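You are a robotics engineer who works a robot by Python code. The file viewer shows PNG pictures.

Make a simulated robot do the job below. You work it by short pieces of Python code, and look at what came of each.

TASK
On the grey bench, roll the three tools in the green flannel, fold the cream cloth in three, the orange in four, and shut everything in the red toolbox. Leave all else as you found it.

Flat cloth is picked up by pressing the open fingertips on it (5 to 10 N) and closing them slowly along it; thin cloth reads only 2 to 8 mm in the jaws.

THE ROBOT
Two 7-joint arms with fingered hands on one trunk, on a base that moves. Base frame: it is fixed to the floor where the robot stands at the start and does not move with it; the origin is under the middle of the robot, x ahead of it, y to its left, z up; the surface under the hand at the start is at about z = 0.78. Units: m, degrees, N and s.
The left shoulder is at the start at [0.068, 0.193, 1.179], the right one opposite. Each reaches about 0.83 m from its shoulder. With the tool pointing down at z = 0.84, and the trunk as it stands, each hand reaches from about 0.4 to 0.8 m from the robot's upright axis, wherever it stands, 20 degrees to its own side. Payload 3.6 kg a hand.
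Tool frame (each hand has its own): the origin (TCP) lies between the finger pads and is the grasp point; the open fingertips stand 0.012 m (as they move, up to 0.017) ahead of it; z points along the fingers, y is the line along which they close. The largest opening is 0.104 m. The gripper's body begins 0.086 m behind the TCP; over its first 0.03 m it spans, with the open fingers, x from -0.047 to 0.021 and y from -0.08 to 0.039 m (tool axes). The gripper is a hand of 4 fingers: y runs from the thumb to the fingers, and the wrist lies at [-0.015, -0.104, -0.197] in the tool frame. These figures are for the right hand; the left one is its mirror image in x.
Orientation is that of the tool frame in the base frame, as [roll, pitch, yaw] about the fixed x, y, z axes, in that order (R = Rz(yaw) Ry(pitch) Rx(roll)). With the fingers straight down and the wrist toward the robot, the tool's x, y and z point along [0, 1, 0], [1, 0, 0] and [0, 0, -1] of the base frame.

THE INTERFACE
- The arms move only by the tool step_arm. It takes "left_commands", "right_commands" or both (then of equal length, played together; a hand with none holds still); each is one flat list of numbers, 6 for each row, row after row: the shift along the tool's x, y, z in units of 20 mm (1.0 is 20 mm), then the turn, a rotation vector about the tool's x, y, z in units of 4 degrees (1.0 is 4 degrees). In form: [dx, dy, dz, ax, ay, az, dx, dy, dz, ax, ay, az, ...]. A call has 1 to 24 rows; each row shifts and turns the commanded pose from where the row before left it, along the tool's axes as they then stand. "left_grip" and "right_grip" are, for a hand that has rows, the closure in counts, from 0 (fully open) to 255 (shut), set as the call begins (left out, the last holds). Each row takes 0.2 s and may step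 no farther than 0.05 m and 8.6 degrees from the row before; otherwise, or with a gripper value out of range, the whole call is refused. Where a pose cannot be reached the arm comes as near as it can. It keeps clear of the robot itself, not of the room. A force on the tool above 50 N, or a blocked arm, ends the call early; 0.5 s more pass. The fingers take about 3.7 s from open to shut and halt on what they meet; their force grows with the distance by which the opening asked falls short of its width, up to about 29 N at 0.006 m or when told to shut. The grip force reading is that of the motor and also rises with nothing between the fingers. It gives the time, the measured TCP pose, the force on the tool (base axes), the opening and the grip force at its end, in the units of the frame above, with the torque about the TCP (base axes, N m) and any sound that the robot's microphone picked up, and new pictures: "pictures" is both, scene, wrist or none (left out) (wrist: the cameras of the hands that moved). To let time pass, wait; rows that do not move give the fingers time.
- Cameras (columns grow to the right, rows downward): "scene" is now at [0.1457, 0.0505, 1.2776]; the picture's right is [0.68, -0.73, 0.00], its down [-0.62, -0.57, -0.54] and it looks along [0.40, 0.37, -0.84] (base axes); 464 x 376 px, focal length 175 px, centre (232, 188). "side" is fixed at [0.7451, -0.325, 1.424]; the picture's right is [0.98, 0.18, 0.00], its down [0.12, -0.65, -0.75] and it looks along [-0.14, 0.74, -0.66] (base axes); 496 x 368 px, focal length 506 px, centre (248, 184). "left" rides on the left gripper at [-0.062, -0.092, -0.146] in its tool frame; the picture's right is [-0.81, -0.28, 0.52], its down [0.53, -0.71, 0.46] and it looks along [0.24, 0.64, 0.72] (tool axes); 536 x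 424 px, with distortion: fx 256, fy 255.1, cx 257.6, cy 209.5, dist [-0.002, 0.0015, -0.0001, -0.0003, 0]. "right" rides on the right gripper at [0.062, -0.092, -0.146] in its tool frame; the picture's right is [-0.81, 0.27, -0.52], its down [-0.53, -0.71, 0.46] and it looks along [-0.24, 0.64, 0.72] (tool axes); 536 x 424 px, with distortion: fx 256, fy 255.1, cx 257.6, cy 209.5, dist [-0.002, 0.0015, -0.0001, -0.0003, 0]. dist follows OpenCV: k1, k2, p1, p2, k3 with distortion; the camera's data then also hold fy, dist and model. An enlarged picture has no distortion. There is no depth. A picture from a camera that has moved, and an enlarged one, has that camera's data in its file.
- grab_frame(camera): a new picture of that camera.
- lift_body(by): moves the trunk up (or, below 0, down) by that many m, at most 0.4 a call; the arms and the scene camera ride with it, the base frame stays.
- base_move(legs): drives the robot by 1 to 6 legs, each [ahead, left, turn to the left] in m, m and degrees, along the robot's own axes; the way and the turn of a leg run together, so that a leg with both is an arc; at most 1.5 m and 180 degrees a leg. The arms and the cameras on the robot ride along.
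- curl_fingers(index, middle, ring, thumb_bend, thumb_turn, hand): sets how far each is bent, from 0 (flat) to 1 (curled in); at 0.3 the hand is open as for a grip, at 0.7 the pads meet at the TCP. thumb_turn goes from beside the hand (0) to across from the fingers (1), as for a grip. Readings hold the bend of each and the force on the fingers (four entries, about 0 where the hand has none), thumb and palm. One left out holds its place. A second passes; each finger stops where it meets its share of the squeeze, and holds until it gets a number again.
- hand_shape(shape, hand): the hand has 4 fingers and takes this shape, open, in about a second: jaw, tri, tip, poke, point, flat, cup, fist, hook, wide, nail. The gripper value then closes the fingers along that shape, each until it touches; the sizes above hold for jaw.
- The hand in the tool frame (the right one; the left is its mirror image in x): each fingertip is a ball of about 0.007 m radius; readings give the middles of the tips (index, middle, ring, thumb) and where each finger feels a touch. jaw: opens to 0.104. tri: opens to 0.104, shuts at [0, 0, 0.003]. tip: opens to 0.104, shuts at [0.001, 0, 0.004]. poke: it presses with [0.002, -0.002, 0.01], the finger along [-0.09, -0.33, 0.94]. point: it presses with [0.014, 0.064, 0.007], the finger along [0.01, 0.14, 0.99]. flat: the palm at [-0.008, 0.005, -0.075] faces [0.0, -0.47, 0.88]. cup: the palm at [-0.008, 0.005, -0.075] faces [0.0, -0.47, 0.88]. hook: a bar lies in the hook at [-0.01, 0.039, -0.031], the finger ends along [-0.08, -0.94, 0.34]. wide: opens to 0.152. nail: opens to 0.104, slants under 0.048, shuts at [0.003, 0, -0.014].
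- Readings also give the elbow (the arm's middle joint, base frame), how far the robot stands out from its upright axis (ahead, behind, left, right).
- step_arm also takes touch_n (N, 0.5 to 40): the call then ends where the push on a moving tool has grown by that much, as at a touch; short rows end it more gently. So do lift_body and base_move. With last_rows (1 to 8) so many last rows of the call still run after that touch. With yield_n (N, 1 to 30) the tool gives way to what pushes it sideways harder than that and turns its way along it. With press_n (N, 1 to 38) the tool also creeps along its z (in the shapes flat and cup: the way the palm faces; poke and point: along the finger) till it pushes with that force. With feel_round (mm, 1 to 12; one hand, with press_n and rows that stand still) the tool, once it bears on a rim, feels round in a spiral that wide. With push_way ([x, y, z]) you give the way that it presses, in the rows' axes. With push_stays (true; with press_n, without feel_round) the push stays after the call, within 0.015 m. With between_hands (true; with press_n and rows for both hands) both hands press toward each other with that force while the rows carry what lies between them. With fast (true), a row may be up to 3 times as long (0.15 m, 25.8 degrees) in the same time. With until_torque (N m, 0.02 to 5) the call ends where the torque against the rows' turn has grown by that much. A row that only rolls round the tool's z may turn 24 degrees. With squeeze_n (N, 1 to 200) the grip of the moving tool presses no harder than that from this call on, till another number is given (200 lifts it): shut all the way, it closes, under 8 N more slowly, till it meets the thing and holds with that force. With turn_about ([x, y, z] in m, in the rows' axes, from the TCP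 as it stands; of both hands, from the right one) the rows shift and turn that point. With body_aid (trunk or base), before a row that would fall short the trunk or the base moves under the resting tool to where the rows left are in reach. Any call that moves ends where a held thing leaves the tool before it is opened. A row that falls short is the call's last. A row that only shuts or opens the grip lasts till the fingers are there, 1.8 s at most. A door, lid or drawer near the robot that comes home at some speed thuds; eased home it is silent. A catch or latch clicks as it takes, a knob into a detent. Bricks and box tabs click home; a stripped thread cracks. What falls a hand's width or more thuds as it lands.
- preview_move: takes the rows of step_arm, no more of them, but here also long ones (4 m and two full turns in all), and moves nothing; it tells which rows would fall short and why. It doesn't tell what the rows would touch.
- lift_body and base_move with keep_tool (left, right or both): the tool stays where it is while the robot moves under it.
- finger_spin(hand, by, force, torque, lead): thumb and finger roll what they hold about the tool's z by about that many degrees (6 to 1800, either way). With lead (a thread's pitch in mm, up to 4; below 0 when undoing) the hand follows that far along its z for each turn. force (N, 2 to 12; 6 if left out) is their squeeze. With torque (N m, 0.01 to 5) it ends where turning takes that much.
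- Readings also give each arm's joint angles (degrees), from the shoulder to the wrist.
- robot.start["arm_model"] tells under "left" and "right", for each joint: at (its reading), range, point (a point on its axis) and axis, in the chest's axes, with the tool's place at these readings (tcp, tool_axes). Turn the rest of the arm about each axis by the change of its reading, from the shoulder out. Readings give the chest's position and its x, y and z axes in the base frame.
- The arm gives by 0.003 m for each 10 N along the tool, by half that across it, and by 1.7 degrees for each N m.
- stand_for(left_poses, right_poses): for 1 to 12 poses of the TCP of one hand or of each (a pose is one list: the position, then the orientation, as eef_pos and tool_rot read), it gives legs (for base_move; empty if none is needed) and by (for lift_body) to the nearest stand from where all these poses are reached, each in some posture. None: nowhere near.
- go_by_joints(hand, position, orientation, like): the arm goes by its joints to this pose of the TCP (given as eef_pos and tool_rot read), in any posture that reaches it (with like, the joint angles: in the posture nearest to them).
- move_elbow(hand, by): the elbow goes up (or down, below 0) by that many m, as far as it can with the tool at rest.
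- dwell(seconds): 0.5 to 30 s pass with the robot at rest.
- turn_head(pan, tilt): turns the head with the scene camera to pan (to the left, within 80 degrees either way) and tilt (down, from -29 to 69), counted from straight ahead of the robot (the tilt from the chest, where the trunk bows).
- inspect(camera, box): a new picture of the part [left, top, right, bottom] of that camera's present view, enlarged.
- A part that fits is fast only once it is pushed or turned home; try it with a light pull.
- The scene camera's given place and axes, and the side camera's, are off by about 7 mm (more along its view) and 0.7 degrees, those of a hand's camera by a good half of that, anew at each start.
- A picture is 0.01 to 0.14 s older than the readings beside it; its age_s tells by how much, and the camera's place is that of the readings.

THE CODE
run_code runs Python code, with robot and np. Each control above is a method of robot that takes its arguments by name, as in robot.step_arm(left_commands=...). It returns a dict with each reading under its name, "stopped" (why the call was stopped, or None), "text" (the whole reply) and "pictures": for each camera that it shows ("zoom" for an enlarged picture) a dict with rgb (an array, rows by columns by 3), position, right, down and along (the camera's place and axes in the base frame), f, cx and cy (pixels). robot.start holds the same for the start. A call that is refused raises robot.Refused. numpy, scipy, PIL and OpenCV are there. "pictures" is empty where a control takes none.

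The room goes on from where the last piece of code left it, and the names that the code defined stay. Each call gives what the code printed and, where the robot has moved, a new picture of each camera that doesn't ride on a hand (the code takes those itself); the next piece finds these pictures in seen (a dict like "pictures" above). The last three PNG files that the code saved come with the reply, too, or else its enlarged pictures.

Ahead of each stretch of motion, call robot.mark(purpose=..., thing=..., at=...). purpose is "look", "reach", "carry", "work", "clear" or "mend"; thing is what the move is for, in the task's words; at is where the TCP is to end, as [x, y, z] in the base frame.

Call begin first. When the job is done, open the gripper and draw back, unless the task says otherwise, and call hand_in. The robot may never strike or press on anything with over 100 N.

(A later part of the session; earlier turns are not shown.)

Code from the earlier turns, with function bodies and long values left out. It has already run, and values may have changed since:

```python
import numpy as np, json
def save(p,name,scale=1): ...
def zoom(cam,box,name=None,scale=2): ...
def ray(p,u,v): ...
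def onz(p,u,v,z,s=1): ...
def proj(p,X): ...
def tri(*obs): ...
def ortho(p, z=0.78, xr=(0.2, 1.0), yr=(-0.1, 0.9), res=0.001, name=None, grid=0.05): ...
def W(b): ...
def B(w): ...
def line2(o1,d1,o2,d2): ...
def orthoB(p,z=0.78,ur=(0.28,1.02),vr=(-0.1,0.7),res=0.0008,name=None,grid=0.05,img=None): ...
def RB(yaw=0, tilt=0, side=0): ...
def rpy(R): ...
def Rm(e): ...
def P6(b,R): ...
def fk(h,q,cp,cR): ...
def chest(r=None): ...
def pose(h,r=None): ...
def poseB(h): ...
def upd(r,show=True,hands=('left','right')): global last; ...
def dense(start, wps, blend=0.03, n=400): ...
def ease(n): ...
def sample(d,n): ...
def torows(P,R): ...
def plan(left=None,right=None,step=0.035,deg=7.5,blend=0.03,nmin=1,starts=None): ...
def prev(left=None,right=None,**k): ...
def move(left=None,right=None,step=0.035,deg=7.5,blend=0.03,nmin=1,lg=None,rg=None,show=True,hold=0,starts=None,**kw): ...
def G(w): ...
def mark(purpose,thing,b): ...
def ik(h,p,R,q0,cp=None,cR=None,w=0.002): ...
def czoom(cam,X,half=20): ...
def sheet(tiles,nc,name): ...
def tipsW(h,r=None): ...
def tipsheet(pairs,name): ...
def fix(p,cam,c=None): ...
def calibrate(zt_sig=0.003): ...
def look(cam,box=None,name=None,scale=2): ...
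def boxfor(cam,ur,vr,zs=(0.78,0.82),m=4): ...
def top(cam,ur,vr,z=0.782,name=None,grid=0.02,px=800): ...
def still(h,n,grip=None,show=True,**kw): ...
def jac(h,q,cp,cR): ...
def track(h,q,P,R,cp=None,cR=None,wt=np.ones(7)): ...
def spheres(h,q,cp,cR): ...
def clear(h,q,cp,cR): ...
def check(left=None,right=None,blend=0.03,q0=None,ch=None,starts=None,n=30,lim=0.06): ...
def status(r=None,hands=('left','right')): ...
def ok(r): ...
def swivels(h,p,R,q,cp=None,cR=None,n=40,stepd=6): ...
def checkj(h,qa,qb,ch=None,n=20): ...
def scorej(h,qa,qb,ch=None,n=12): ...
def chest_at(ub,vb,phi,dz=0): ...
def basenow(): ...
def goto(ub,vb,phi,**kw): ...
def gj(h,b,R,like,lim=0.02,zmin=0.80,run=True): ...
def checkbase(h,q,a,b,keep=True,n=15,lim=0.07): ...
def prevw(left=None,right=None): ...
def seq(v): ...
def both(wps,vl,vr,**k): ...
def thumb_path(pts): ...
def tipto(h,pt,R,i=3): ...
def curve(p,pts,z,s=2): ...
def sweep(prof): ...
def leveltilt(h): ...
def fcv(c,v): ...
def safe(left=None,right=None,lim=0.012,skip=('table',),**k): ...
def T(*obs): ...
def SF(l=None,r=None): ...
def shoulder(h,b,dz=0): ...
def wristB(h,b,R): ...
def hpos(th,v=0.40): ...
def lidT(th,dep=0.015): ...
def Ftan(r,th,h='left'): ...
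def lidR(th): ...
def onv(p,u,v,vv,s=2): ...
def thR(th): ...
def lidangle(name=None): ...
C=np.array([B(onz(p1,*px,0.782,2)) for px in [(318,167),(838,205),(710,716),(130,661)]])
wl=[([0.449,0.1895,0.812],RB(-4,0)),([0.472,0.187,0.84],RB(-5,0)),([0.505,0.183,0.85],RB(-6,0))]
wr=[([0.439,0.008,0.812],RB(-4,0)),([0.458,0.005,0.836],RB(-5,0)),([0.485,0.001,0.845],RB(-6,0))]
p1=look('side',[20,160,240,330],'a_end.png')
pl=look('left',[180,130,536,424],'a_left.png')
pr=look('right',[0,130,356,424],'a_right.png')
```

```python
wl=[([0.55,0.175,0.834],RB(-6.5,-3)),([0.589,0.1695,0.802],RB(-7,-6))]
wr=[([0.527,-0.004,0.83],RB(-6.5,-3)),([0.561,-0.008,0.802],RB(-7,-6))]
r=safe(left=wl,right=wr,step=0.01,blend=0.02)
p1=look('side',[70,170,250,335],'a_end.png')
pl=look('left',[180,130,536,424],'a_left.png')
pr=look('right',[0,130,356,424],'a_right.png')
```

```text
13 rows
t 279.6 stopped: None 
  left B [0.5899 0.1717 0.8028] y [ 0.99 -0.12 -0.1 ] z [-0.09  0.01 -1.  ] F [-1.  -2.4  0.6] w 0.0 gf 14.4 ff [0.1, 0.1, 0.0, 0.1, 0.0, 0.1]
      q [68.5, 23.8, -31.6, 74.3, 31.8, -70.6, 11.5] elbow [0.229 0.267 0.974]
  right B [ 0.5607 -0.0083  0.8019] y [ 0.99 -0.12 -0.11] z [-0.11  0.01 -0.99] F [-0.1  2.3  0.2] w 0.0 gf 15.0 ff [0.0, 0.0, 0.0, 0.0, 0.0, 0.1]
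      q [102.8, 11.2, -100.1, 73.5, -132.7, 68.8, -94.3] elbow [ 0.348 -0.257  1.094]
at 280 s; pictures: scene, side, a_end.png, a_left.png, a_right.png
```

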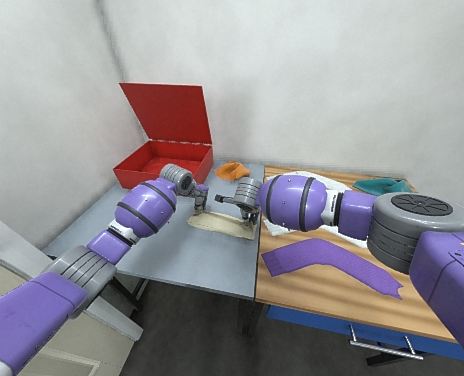

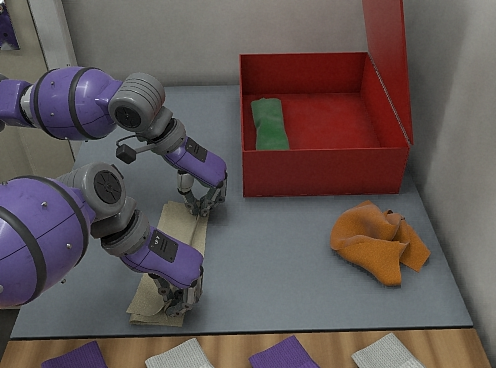

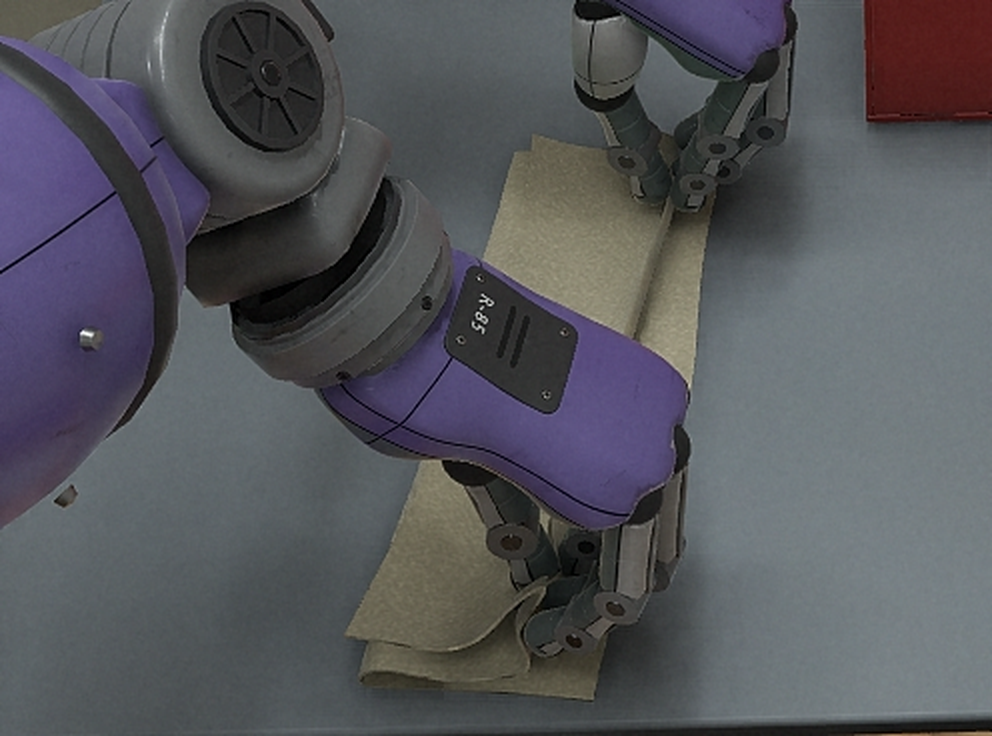

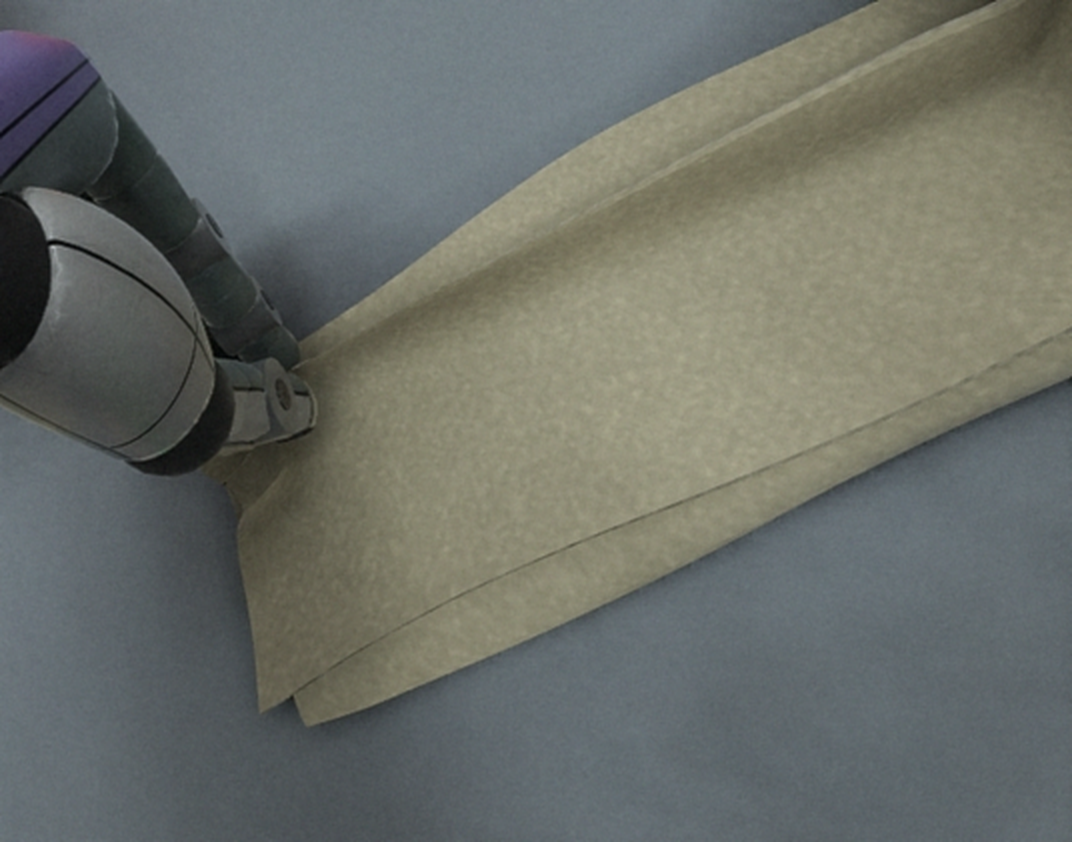

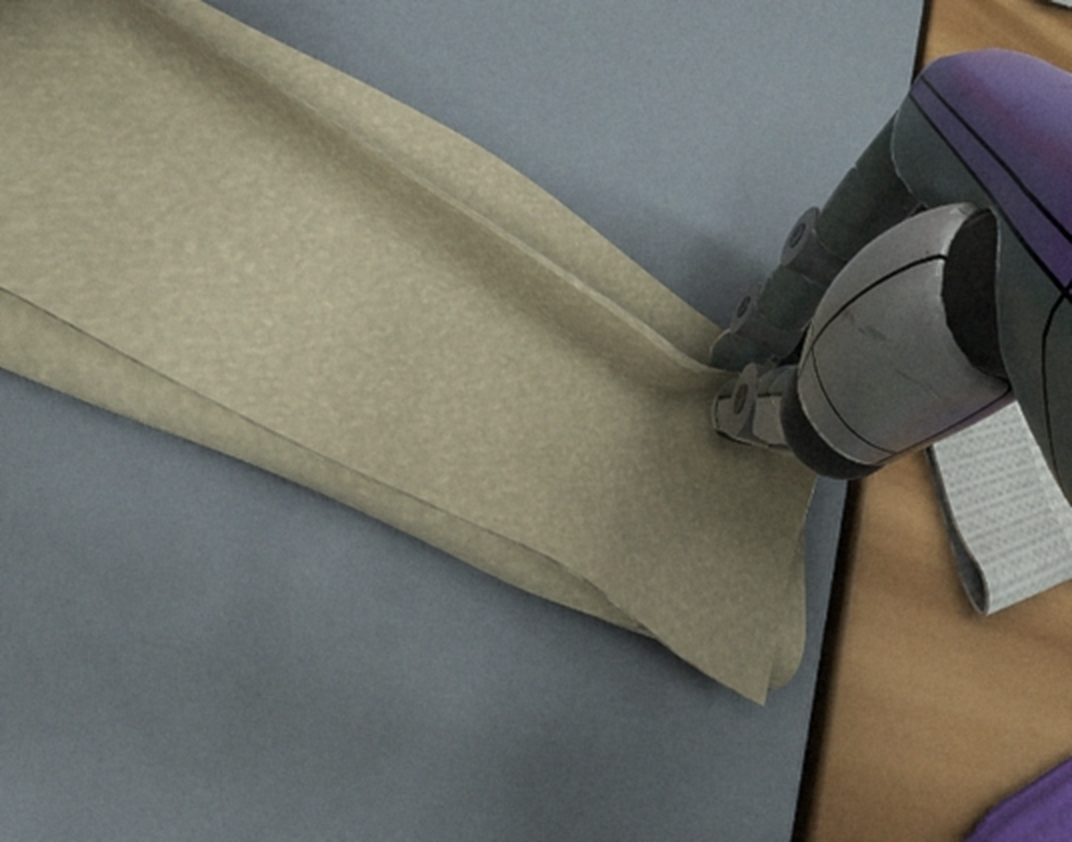

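```python
top('left',(0.46,0.64),(-0.07,0.24),0.785,'a_top.png')
top('right',(0.46,0.64),(-0.07,0.24),0.785,'a_top2.png')
p1=look('side',[120,275,210,335],'a_end.png')
```

```text
at 280 s; pictures: a_top.png, a_top2.png, a_end.png
```

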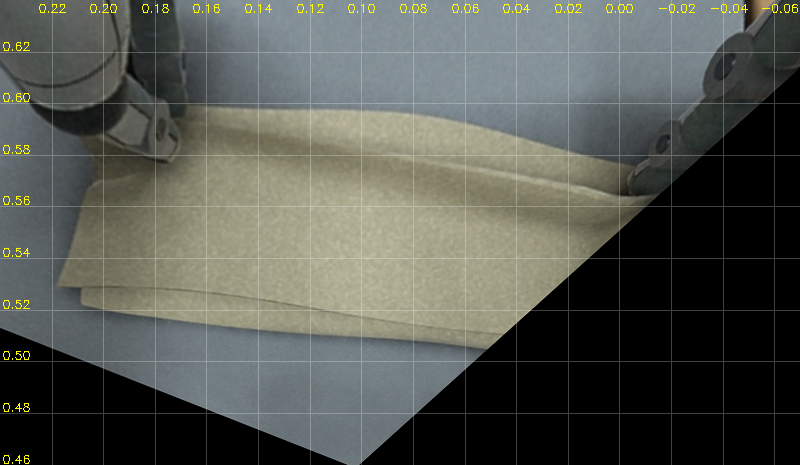

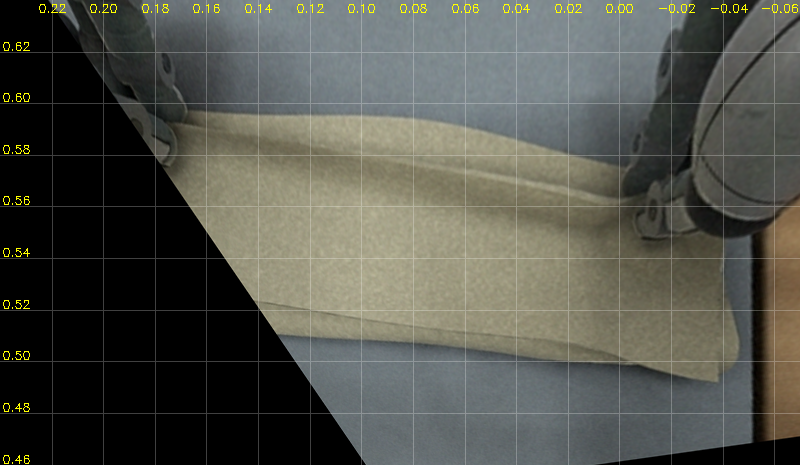

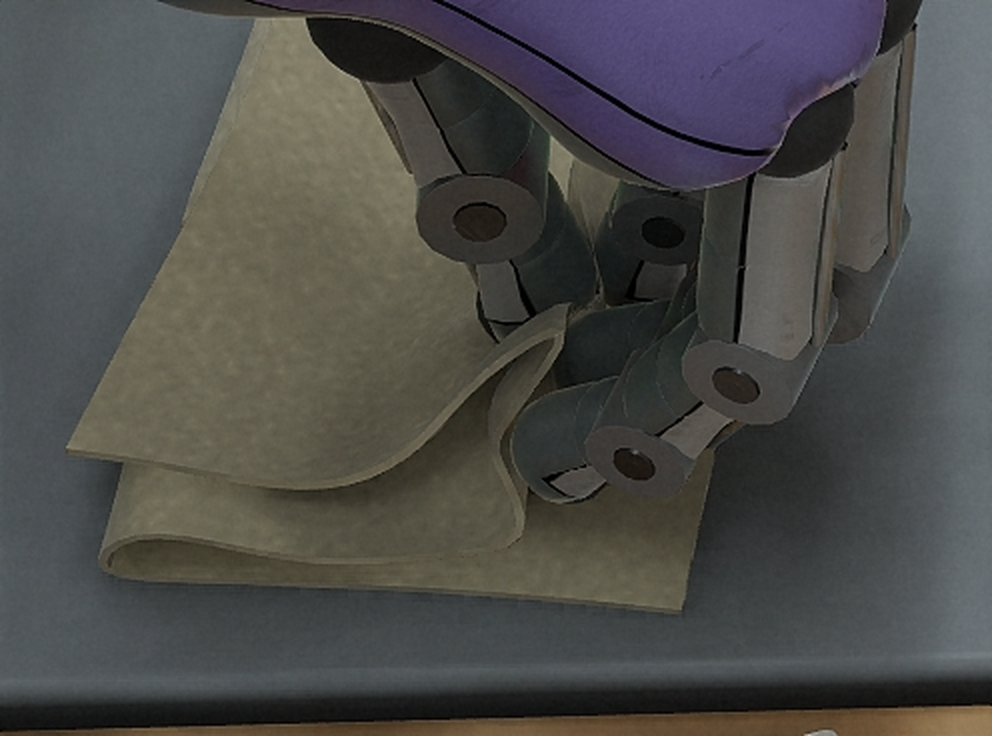

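```python
mark('clear','cream cloth',[0.61,0.17,0.83])
rows=[0]*6+[0,0.15,0,0,0,0]*5
r=upd(robot.step_arm(left_commands=rows,right_commands=rows,left_grip=int(G(0.03)),right_grip=int(G(0.03))))
print({h:np.array([B(t) for t in tipsW(h)]).round(4) for h in('left','right')})
p1=look('side',[120,275,210,335],'a_end.png')
pl=look('left',[180,130,536,424],'a_left.png')
pr=look('right',[0,130,356,424],'a_right.png')
```

```text
t 282.0 stopped: None 
  left B [0.6044 0.1698 0.8011] y [ 0.99 -0.12 -0.1 ] z [-0.1   0.01 -0.99] F [-0.6 -0.1  0.1] w 0.03 gf 0.0 ff [0.0, 0.1, 0.0, 0.0, 0.0, 0.0]
      q [71.4, 21.7, -32.1, 68.4, 31.9, -69.3, 9.7] elbow [0.242 0.256 0.982]
  right B [ 0.5756 -0.0107  0.8006] y [ 0.99 -0.12 -0.11] z [-0.11  0.01 -0.99] F [-0.4 -0.  -0.2] w 0.0312 gf 0.2 ff [0.1, 0.0, 0.0, 0.0, 0.1, 0.0]
      q [102.7, 10.1, -99.7, 69.0, -131.6, 66.8, -97.2] elbow [ 0.348 -0.251  1.094]
{'left': array([[0.6249, 0.1608, 0.7947],
       [0.6275, 0.1771, 0.7952],
       [0.6302, 0.1935, 0.7972],
       [0.581 , 0.1732, 0.8005]]), 'right': array([[ 0.5978, -0.0079,  0.7948],
       [ 0.5967, -0.0242,  0.7944],
       [ 0.5935, -0.0418,  0.7984],
       [ 0.5527, -0.0082,  0.7993]])}
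at 282 s; pictures: scene, side, a_end.png, a_left.png, a_right.png
```

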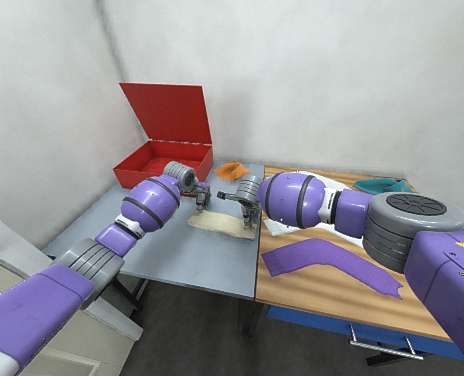

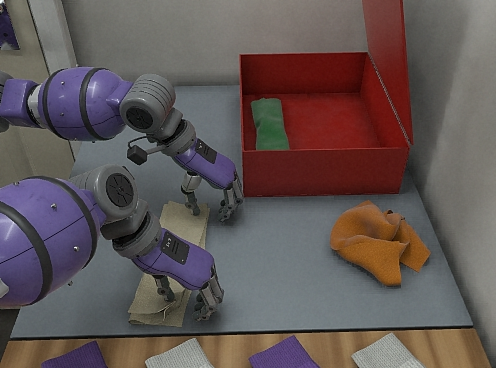

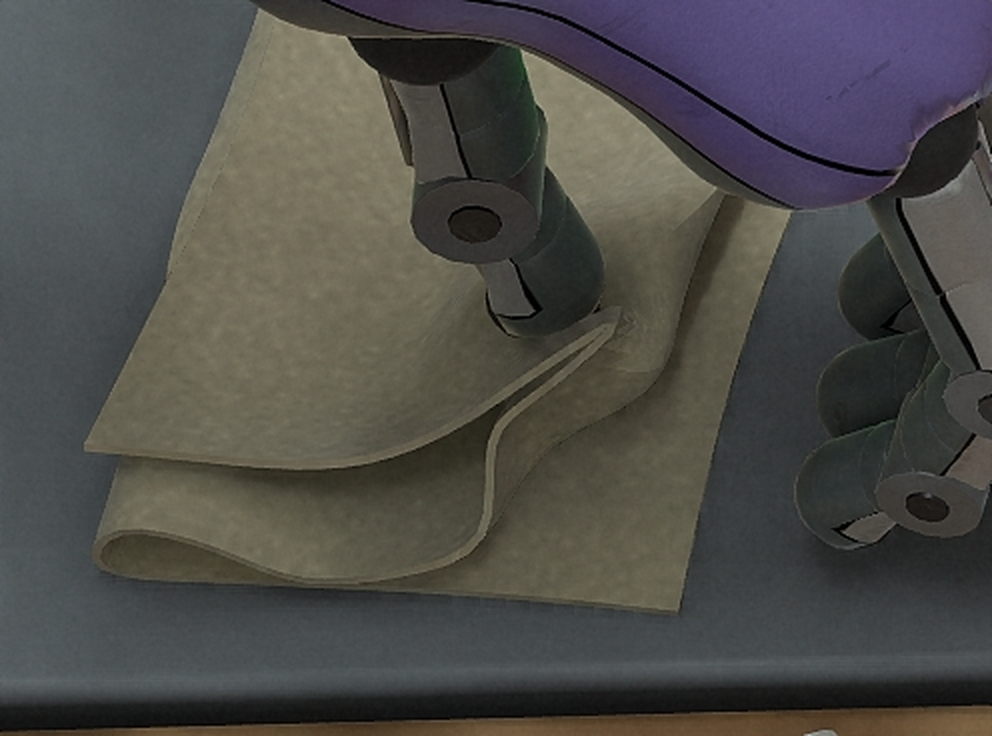

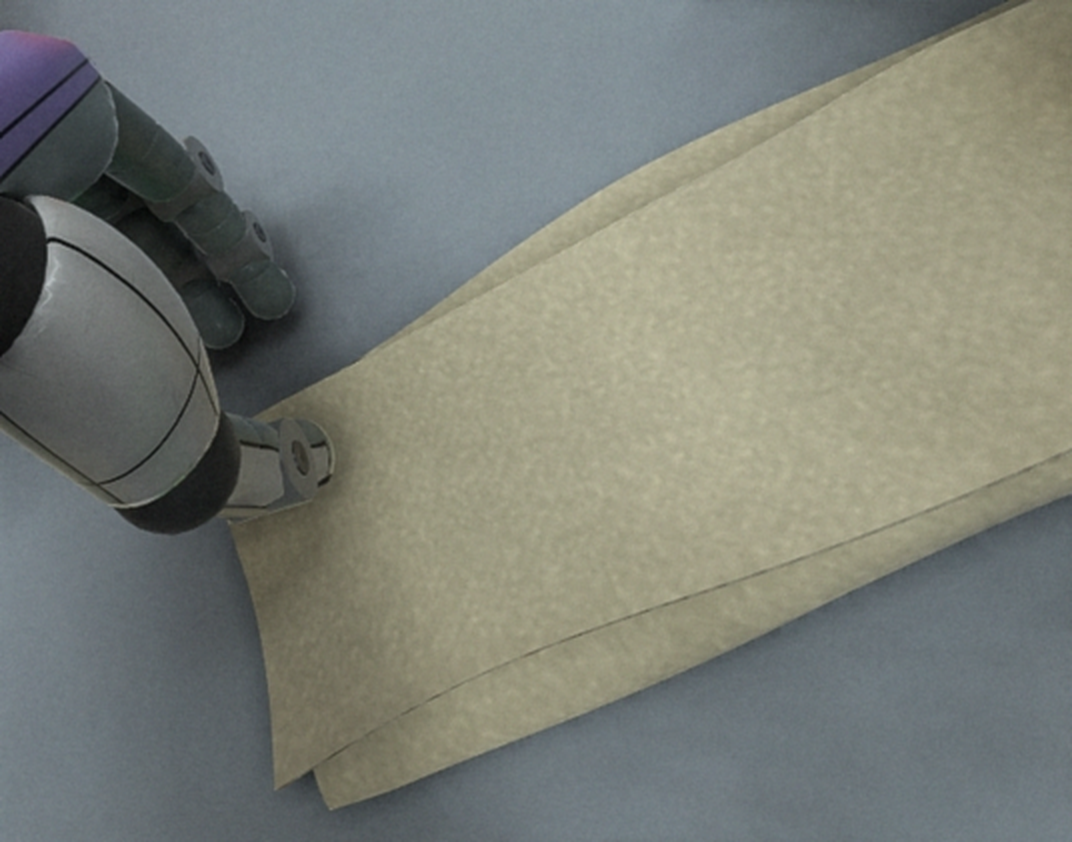

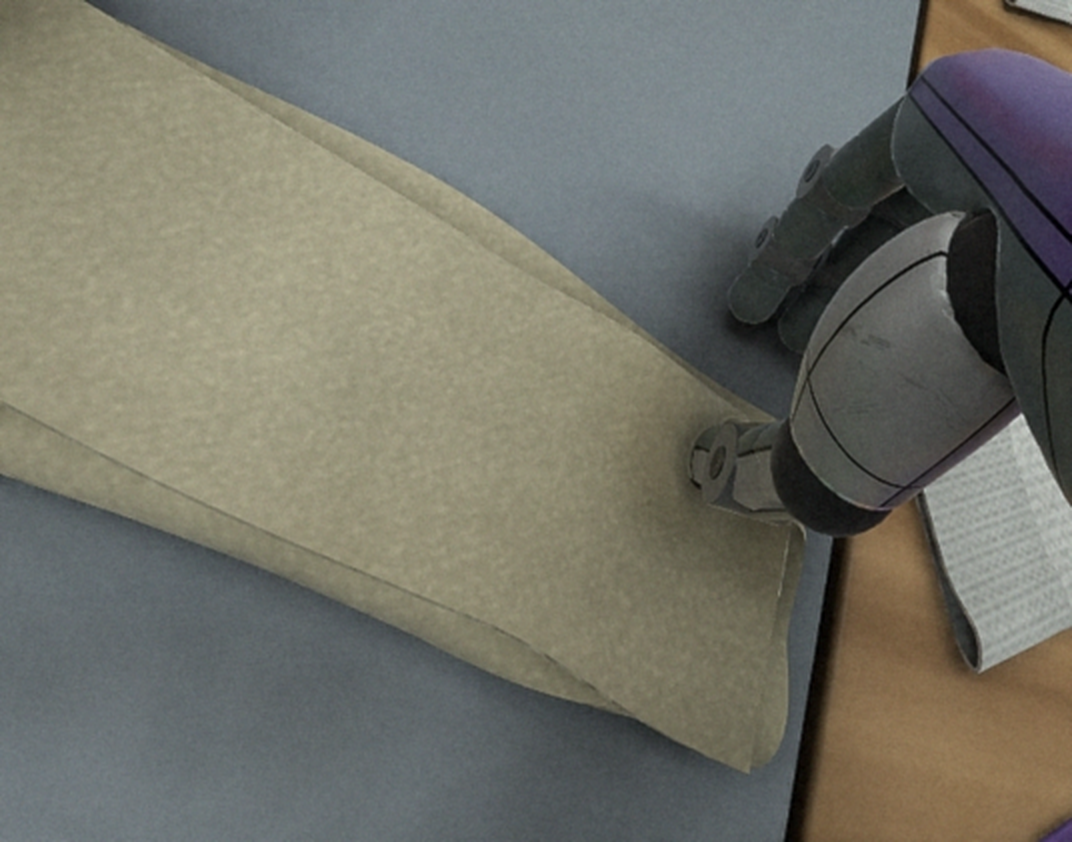

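```python
Ra=RB(-7,4)
wr=[(tipto('right',[0.554,-0.02,0.798],RB(-7,-1),3),RB(-7,-1)),(tipto('right',[0.560,-0.048,0.797],Ra,3),Ra),([0.575,-0.075,0.83],RB(-7,6)),([0.55,-0.12,0.87],RB(-7,6))]
wl=[([0.602,0.17,0.815],RB(-7,-4)),([0.585,0.16,0.84],RB(-7,0))]
print(wr[0][0],wr[1][0])
r=safe(left=wl,right=wr,step=0.012,blend=0.01)
p1=look('side',[120,275,210,335],'a_end.png')
top('side',(0.46,0.64),(-0.07,0.24),0.785,'a_top.png')
pl=look('left',[180,130,536,424],'a_left.png')
```

```text
(array([ 0.5767, -0.0225,  0.8013]), array([[-0.0785,  0.9968, -0.0174],
       [ 0.9969,  0.0784, -0.0014],
       [ 0.    , -0.0175, -0.9998]])) (array([ 0.5824, -0.0504,  0.8023]), array([[-0.0785,  0.9945,  0.0695],
       [ 0.9969,  0.0783,  0.0055],
       [ 0.    ,  0.0698, -0.9976]]))
Traceback (most recent call last):
  File "code146", line 5, in <module>
    r=safe(left=wl,right=wr,step=0.012,blend=0.01)
  File "code71", line 6, in safe
    q=last[h+'_joint angles']; P,R=sample(dense(fk(h,q,cp,cR)[:2],w,k.get('blend',0.03)),24); Q=track(h,q,P,R,cp,cR)
                                          ~~~~~^^^^^^^^^^^^^^^^^^^^^^^^^^^^^^^^^^^^^^^^^
  File "code8", line 22, in dense
    P.append(W(b) if b is not None else P[-1]); Rs.append(R if R is not None else Rs[-1])
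             ~^^^
  File "code5", line 5, in W
    def W(b): return np.asarray(b,float)@CB.T      # bench -> base
                     ~~~~~~~~~~^^^^^^^^^
ValueError: setting an array element with a sequence. The requested array has an inhomogeneous shape after 2 dimensions. The detected shape was (2, 3) + inhomogeneous part.
at 282 s; pictures: none, as the robot has not moved
```

```python
wr=[tipto('right',[0.554,-0.02,0.798],RB(-7,-1),3),tipto('right',[0.560,-0.048,0.797],Ra,3),([0.575,-0.075,0.83],RB(-7,6)),([0.55,-0.12,0.87],RB(-7,6))]
r=safe(left=wl,right=wr,step=0.012,blend=0.01)
p1=look('side',[120,275,210,335],'a_end.png')
top('scene',(0.46,0.64),(-0.07,0.24),0.785,'a_top.png')
pl=look('left',[180,130,536,424],'a_left.png')
```

```text
17 rows
t 285.6 stopped: None 
  left B [0.5848 0.1605 0.84  ] y [ 0.99 -0.12  0.  ] z [ 0.  0. -1.] F [-0.5  0.   0.4] w 0.03 gf 0.1 ff [0.0, 0.1, 0.1, 0.1, 0.0, 0.0]
      q [65.9, 26.0, -30.0, 85.4, 29.8, -72.2, 15.3] elbow [0.216 0.278 0.969]
  right B [ 0.5502 -0.1201  0.87  ] y [ 0.99 -0.12  0.1 ] z [ 0.1  -0.01 -0.99] F [-0.3  0.2 -0.2] w 0.0312 gf 0.1 ff [0.1, 0.0, 0.0, 0.0, 0.0, 0.1]
      q [109.7, 34.7, -102.7, 104.0, -145.2, 73.2, -85.7] elbow [ 0.324 -0.38   1.135]
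at 286 s; pictures: scene, side, a_end.png, a_top.png, a_left.png
```

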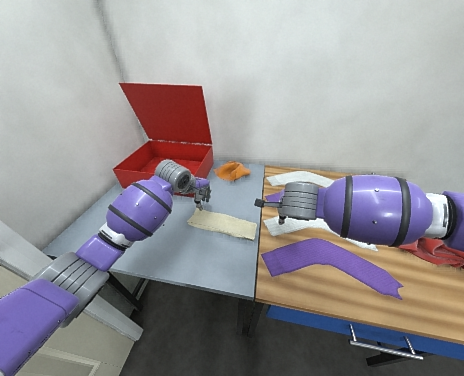

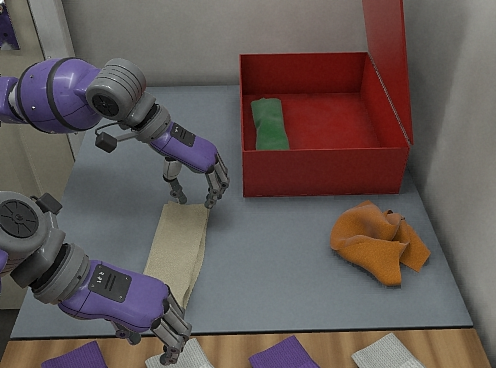

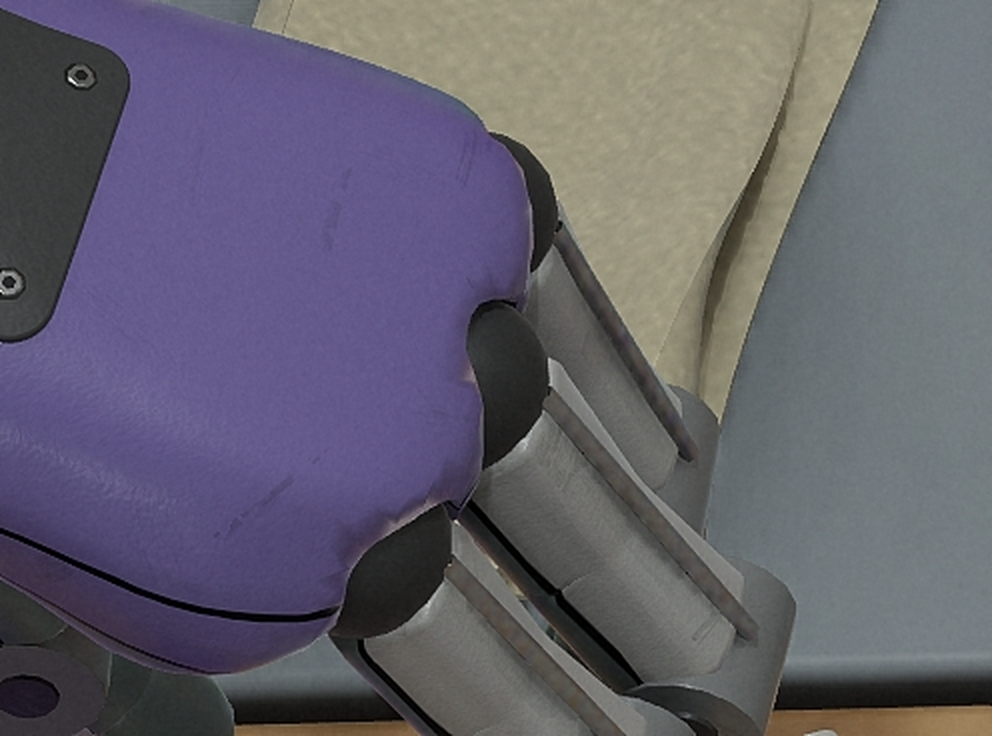

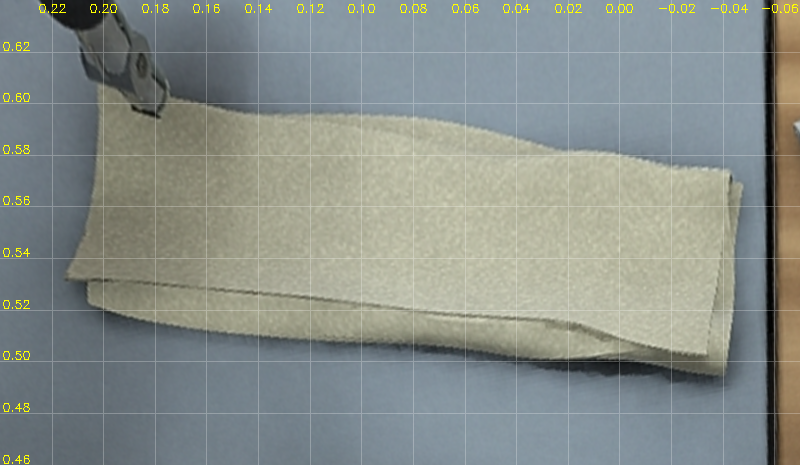

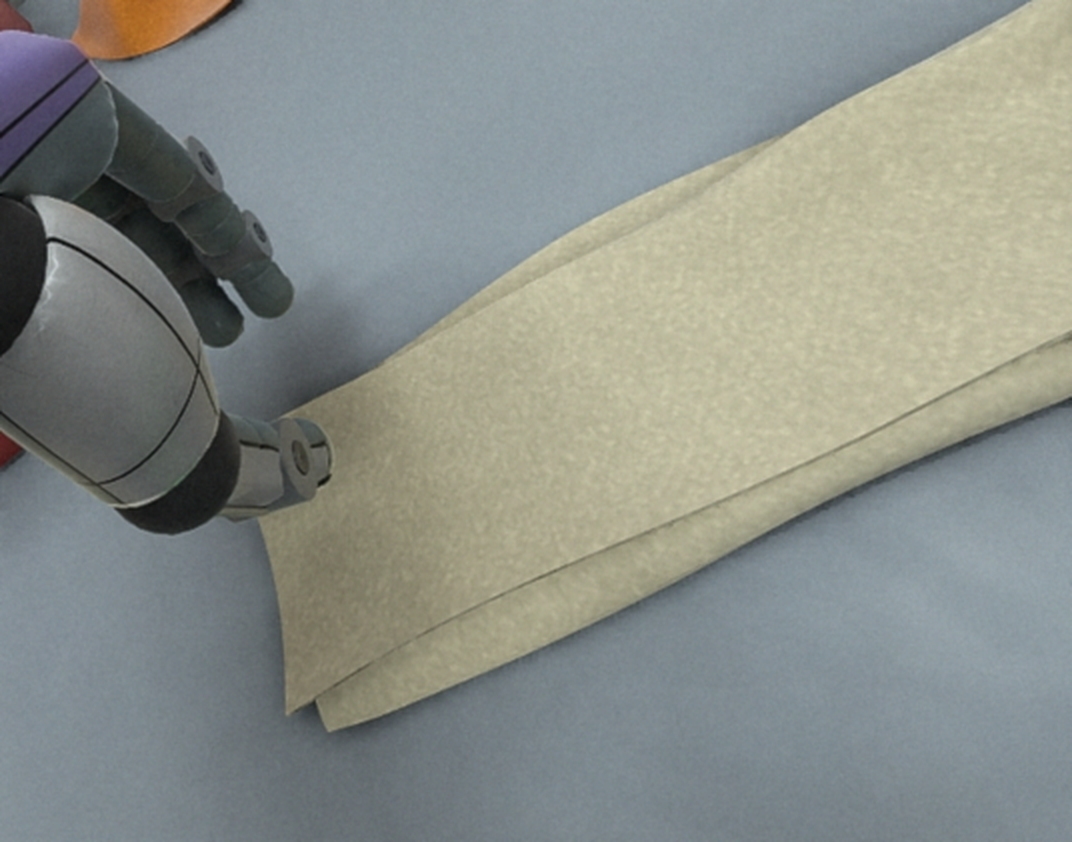

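```python
pc=look('scene',[225,210,270,248],'a_scene.png')
o1=look('side',[325,195,440,292],'o1.png')
o2=look('scene',[208,150,258,192],'o2.png')
```

```text
at 286 s; pictures: a_scene.png, o1.png, o2.png
```

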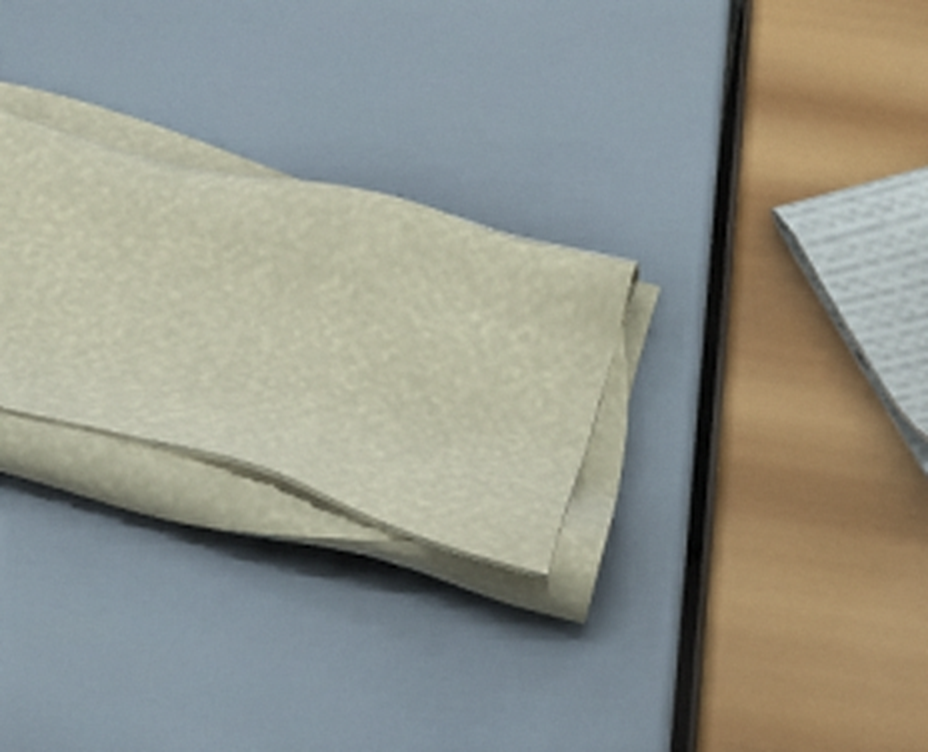

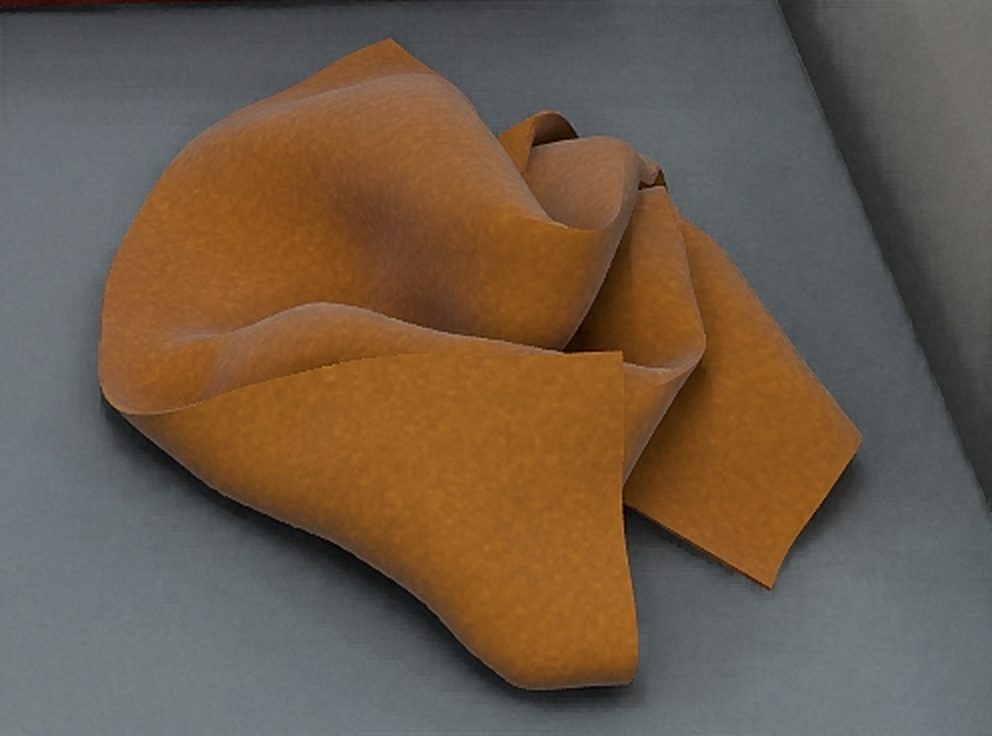

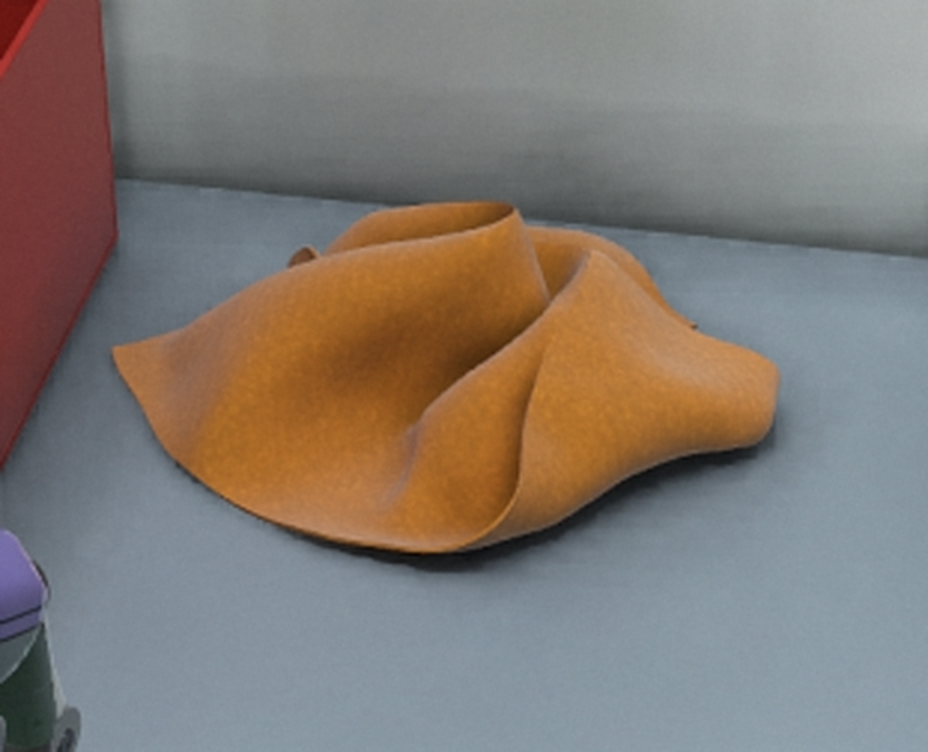

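```python
mark('reach','cream cloth',[0.553,0.081,0.797])
RLc=RB(-7,0.8)
r=safe(left=[([0.56,0.095,0.832],RLc),([0.552,0.081,0.803],RLc)],step=0.02,blend=0.015,lg=G(0.037))
r=still('left',6,press_n=9)
print(np.array([B(t) for t in tipsW('left')]).round(4))
pl=look('left',[130,130,536,424],'a_left.png')
p1=look('side',[120,190,240,300],'a_end.png')
```

```text
8 rows
t 287.7 stopped: None 
  left B [0.5521 0.0803 0.8038] y [ 0.99 -0.12  0.02] z [ 0.02 -0.   -1.  ] F [-0.4 -0.3  0.7] w 0.0371 gf 0.0 ff [0.1, 0.0, 0.0, 0.0, 0.1, 0.0]
      q [60.0, 20.5, -36.0, 91.7, 19.3, -72.2, 25.8] elbow [0.2   0.246 0.94 ]
t 289.4 stopped: None 
  left B [0.5528 0.0809 0.7943] y [ 0.99 -0.12  0.02] z [ 0.02 -0.   -1.  ] F [-0.8  0.6 10.9] w 0.0359 gf 0.0 ff [0.0, 0.0, 0.0, 0.0, 0.1, 0.0]
      q [59.5, 20.2, -36.2, 90.2, 18.8, -70.5, 25.5] elbow [0.198 0.244 0.938]
[[0.5776 0.0723 0.7912]
 [0.5798 0.0891 0.79  ]
 [0.583  0.1053 0.7944]
 [0.5262 0.0842 0.7903]]
at 289 s; pictures: scene, side, a_left.png, a_end.png
```

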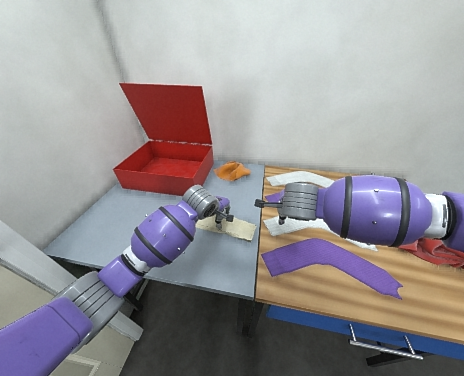

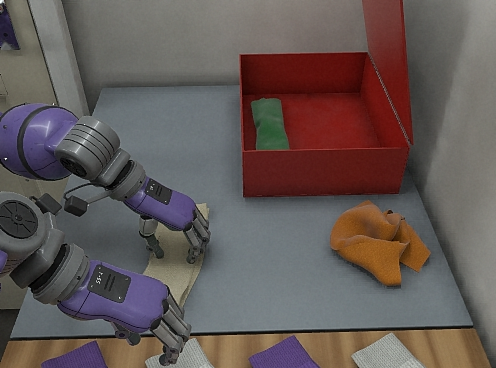

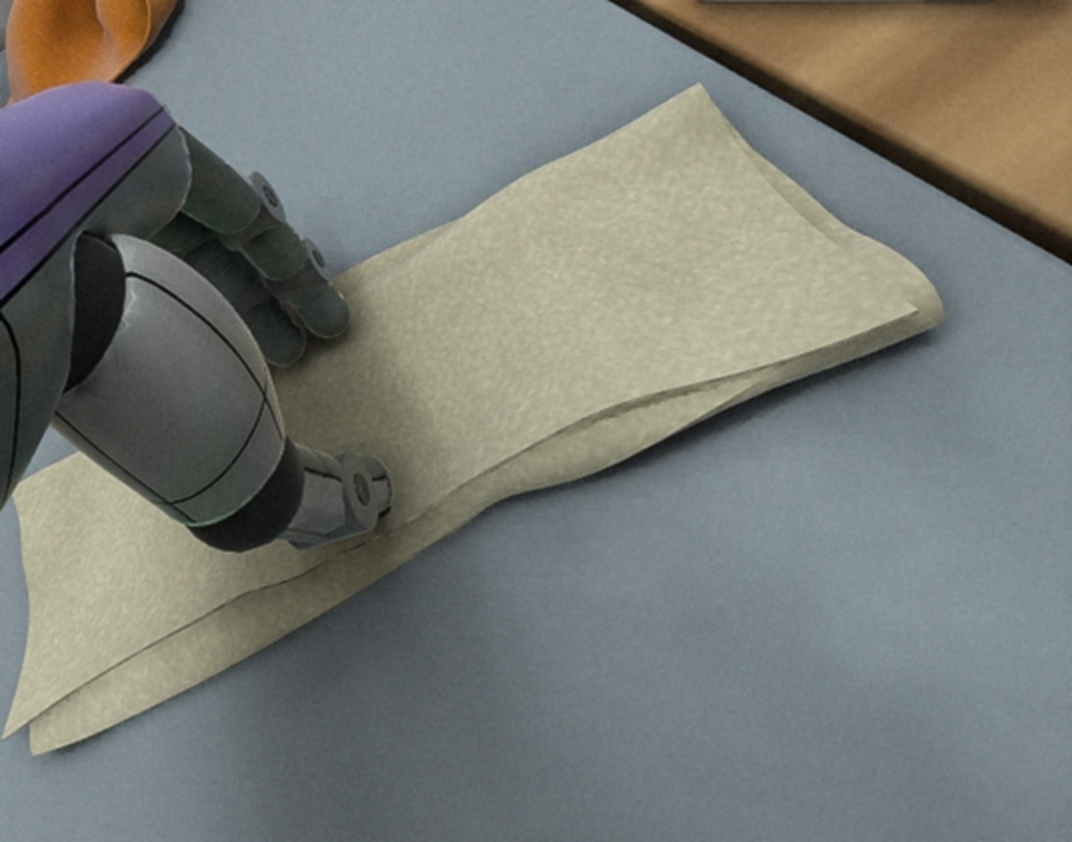

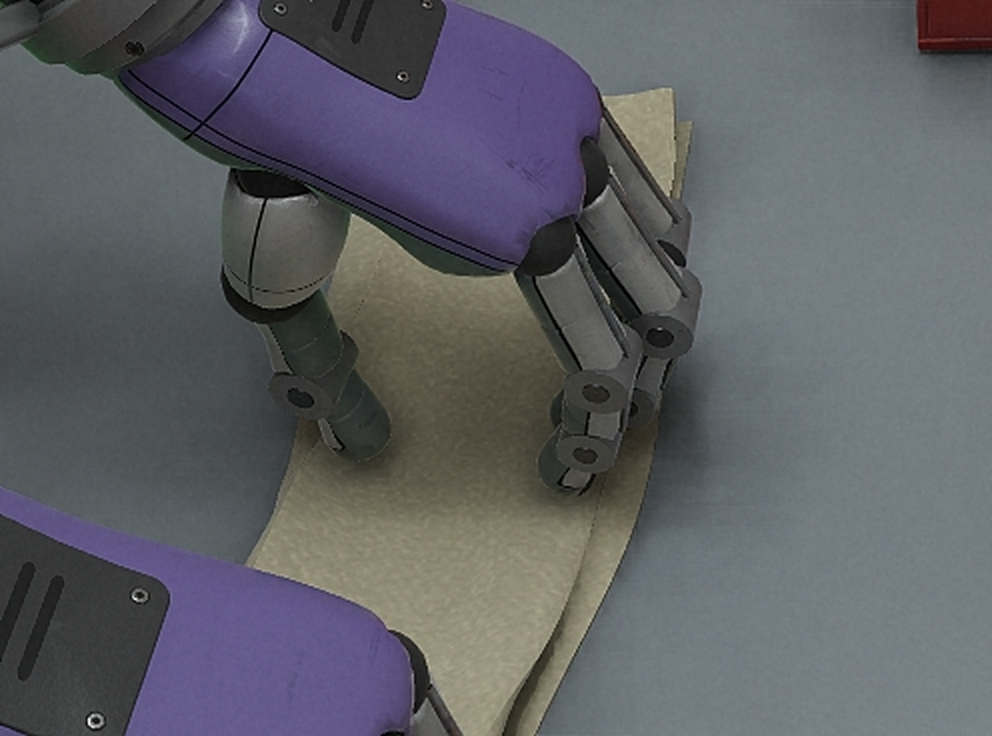

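```python
r=still('left',8,grip=255,press_n=9,squeeze_n=15)
print(np.array([B(t) for t in tipsW('left')]).round(4))
pl=look('left',[130,130,536,424],'a_left.png')
p1=look('side',[120,190,240,300],'a_end.png')
pc=look('scene',[185,200,270,255],'a_scene.png')
```

```text
t 293.0 stopped: None 
  left B [0.5528 0.0802 0.7951] y [ 0.99 -0.12  0.02] z [ 0.02 -0.   -1.  ] F [-0.3 -0.4  7.4] w 0.0 gf 15.1 ff [0.0, 0.0, 0.0, 0.0, 0.0, 0.0]
      q [59.4, 20.3, -36.1, 90.5, 18.8, -70.5, 25.5] elbow [0.198 0.244 0.937]
[[0.5574 0.0756 0.7897]
 [0.5588 0.0907 0.79  ]
 [0.556  0.1071 0.7951]
 [0.541  0.0814 0.7906]]
at 293 s; pictures: scene, side, a_left.png, a_end.png, a_scene.png
```

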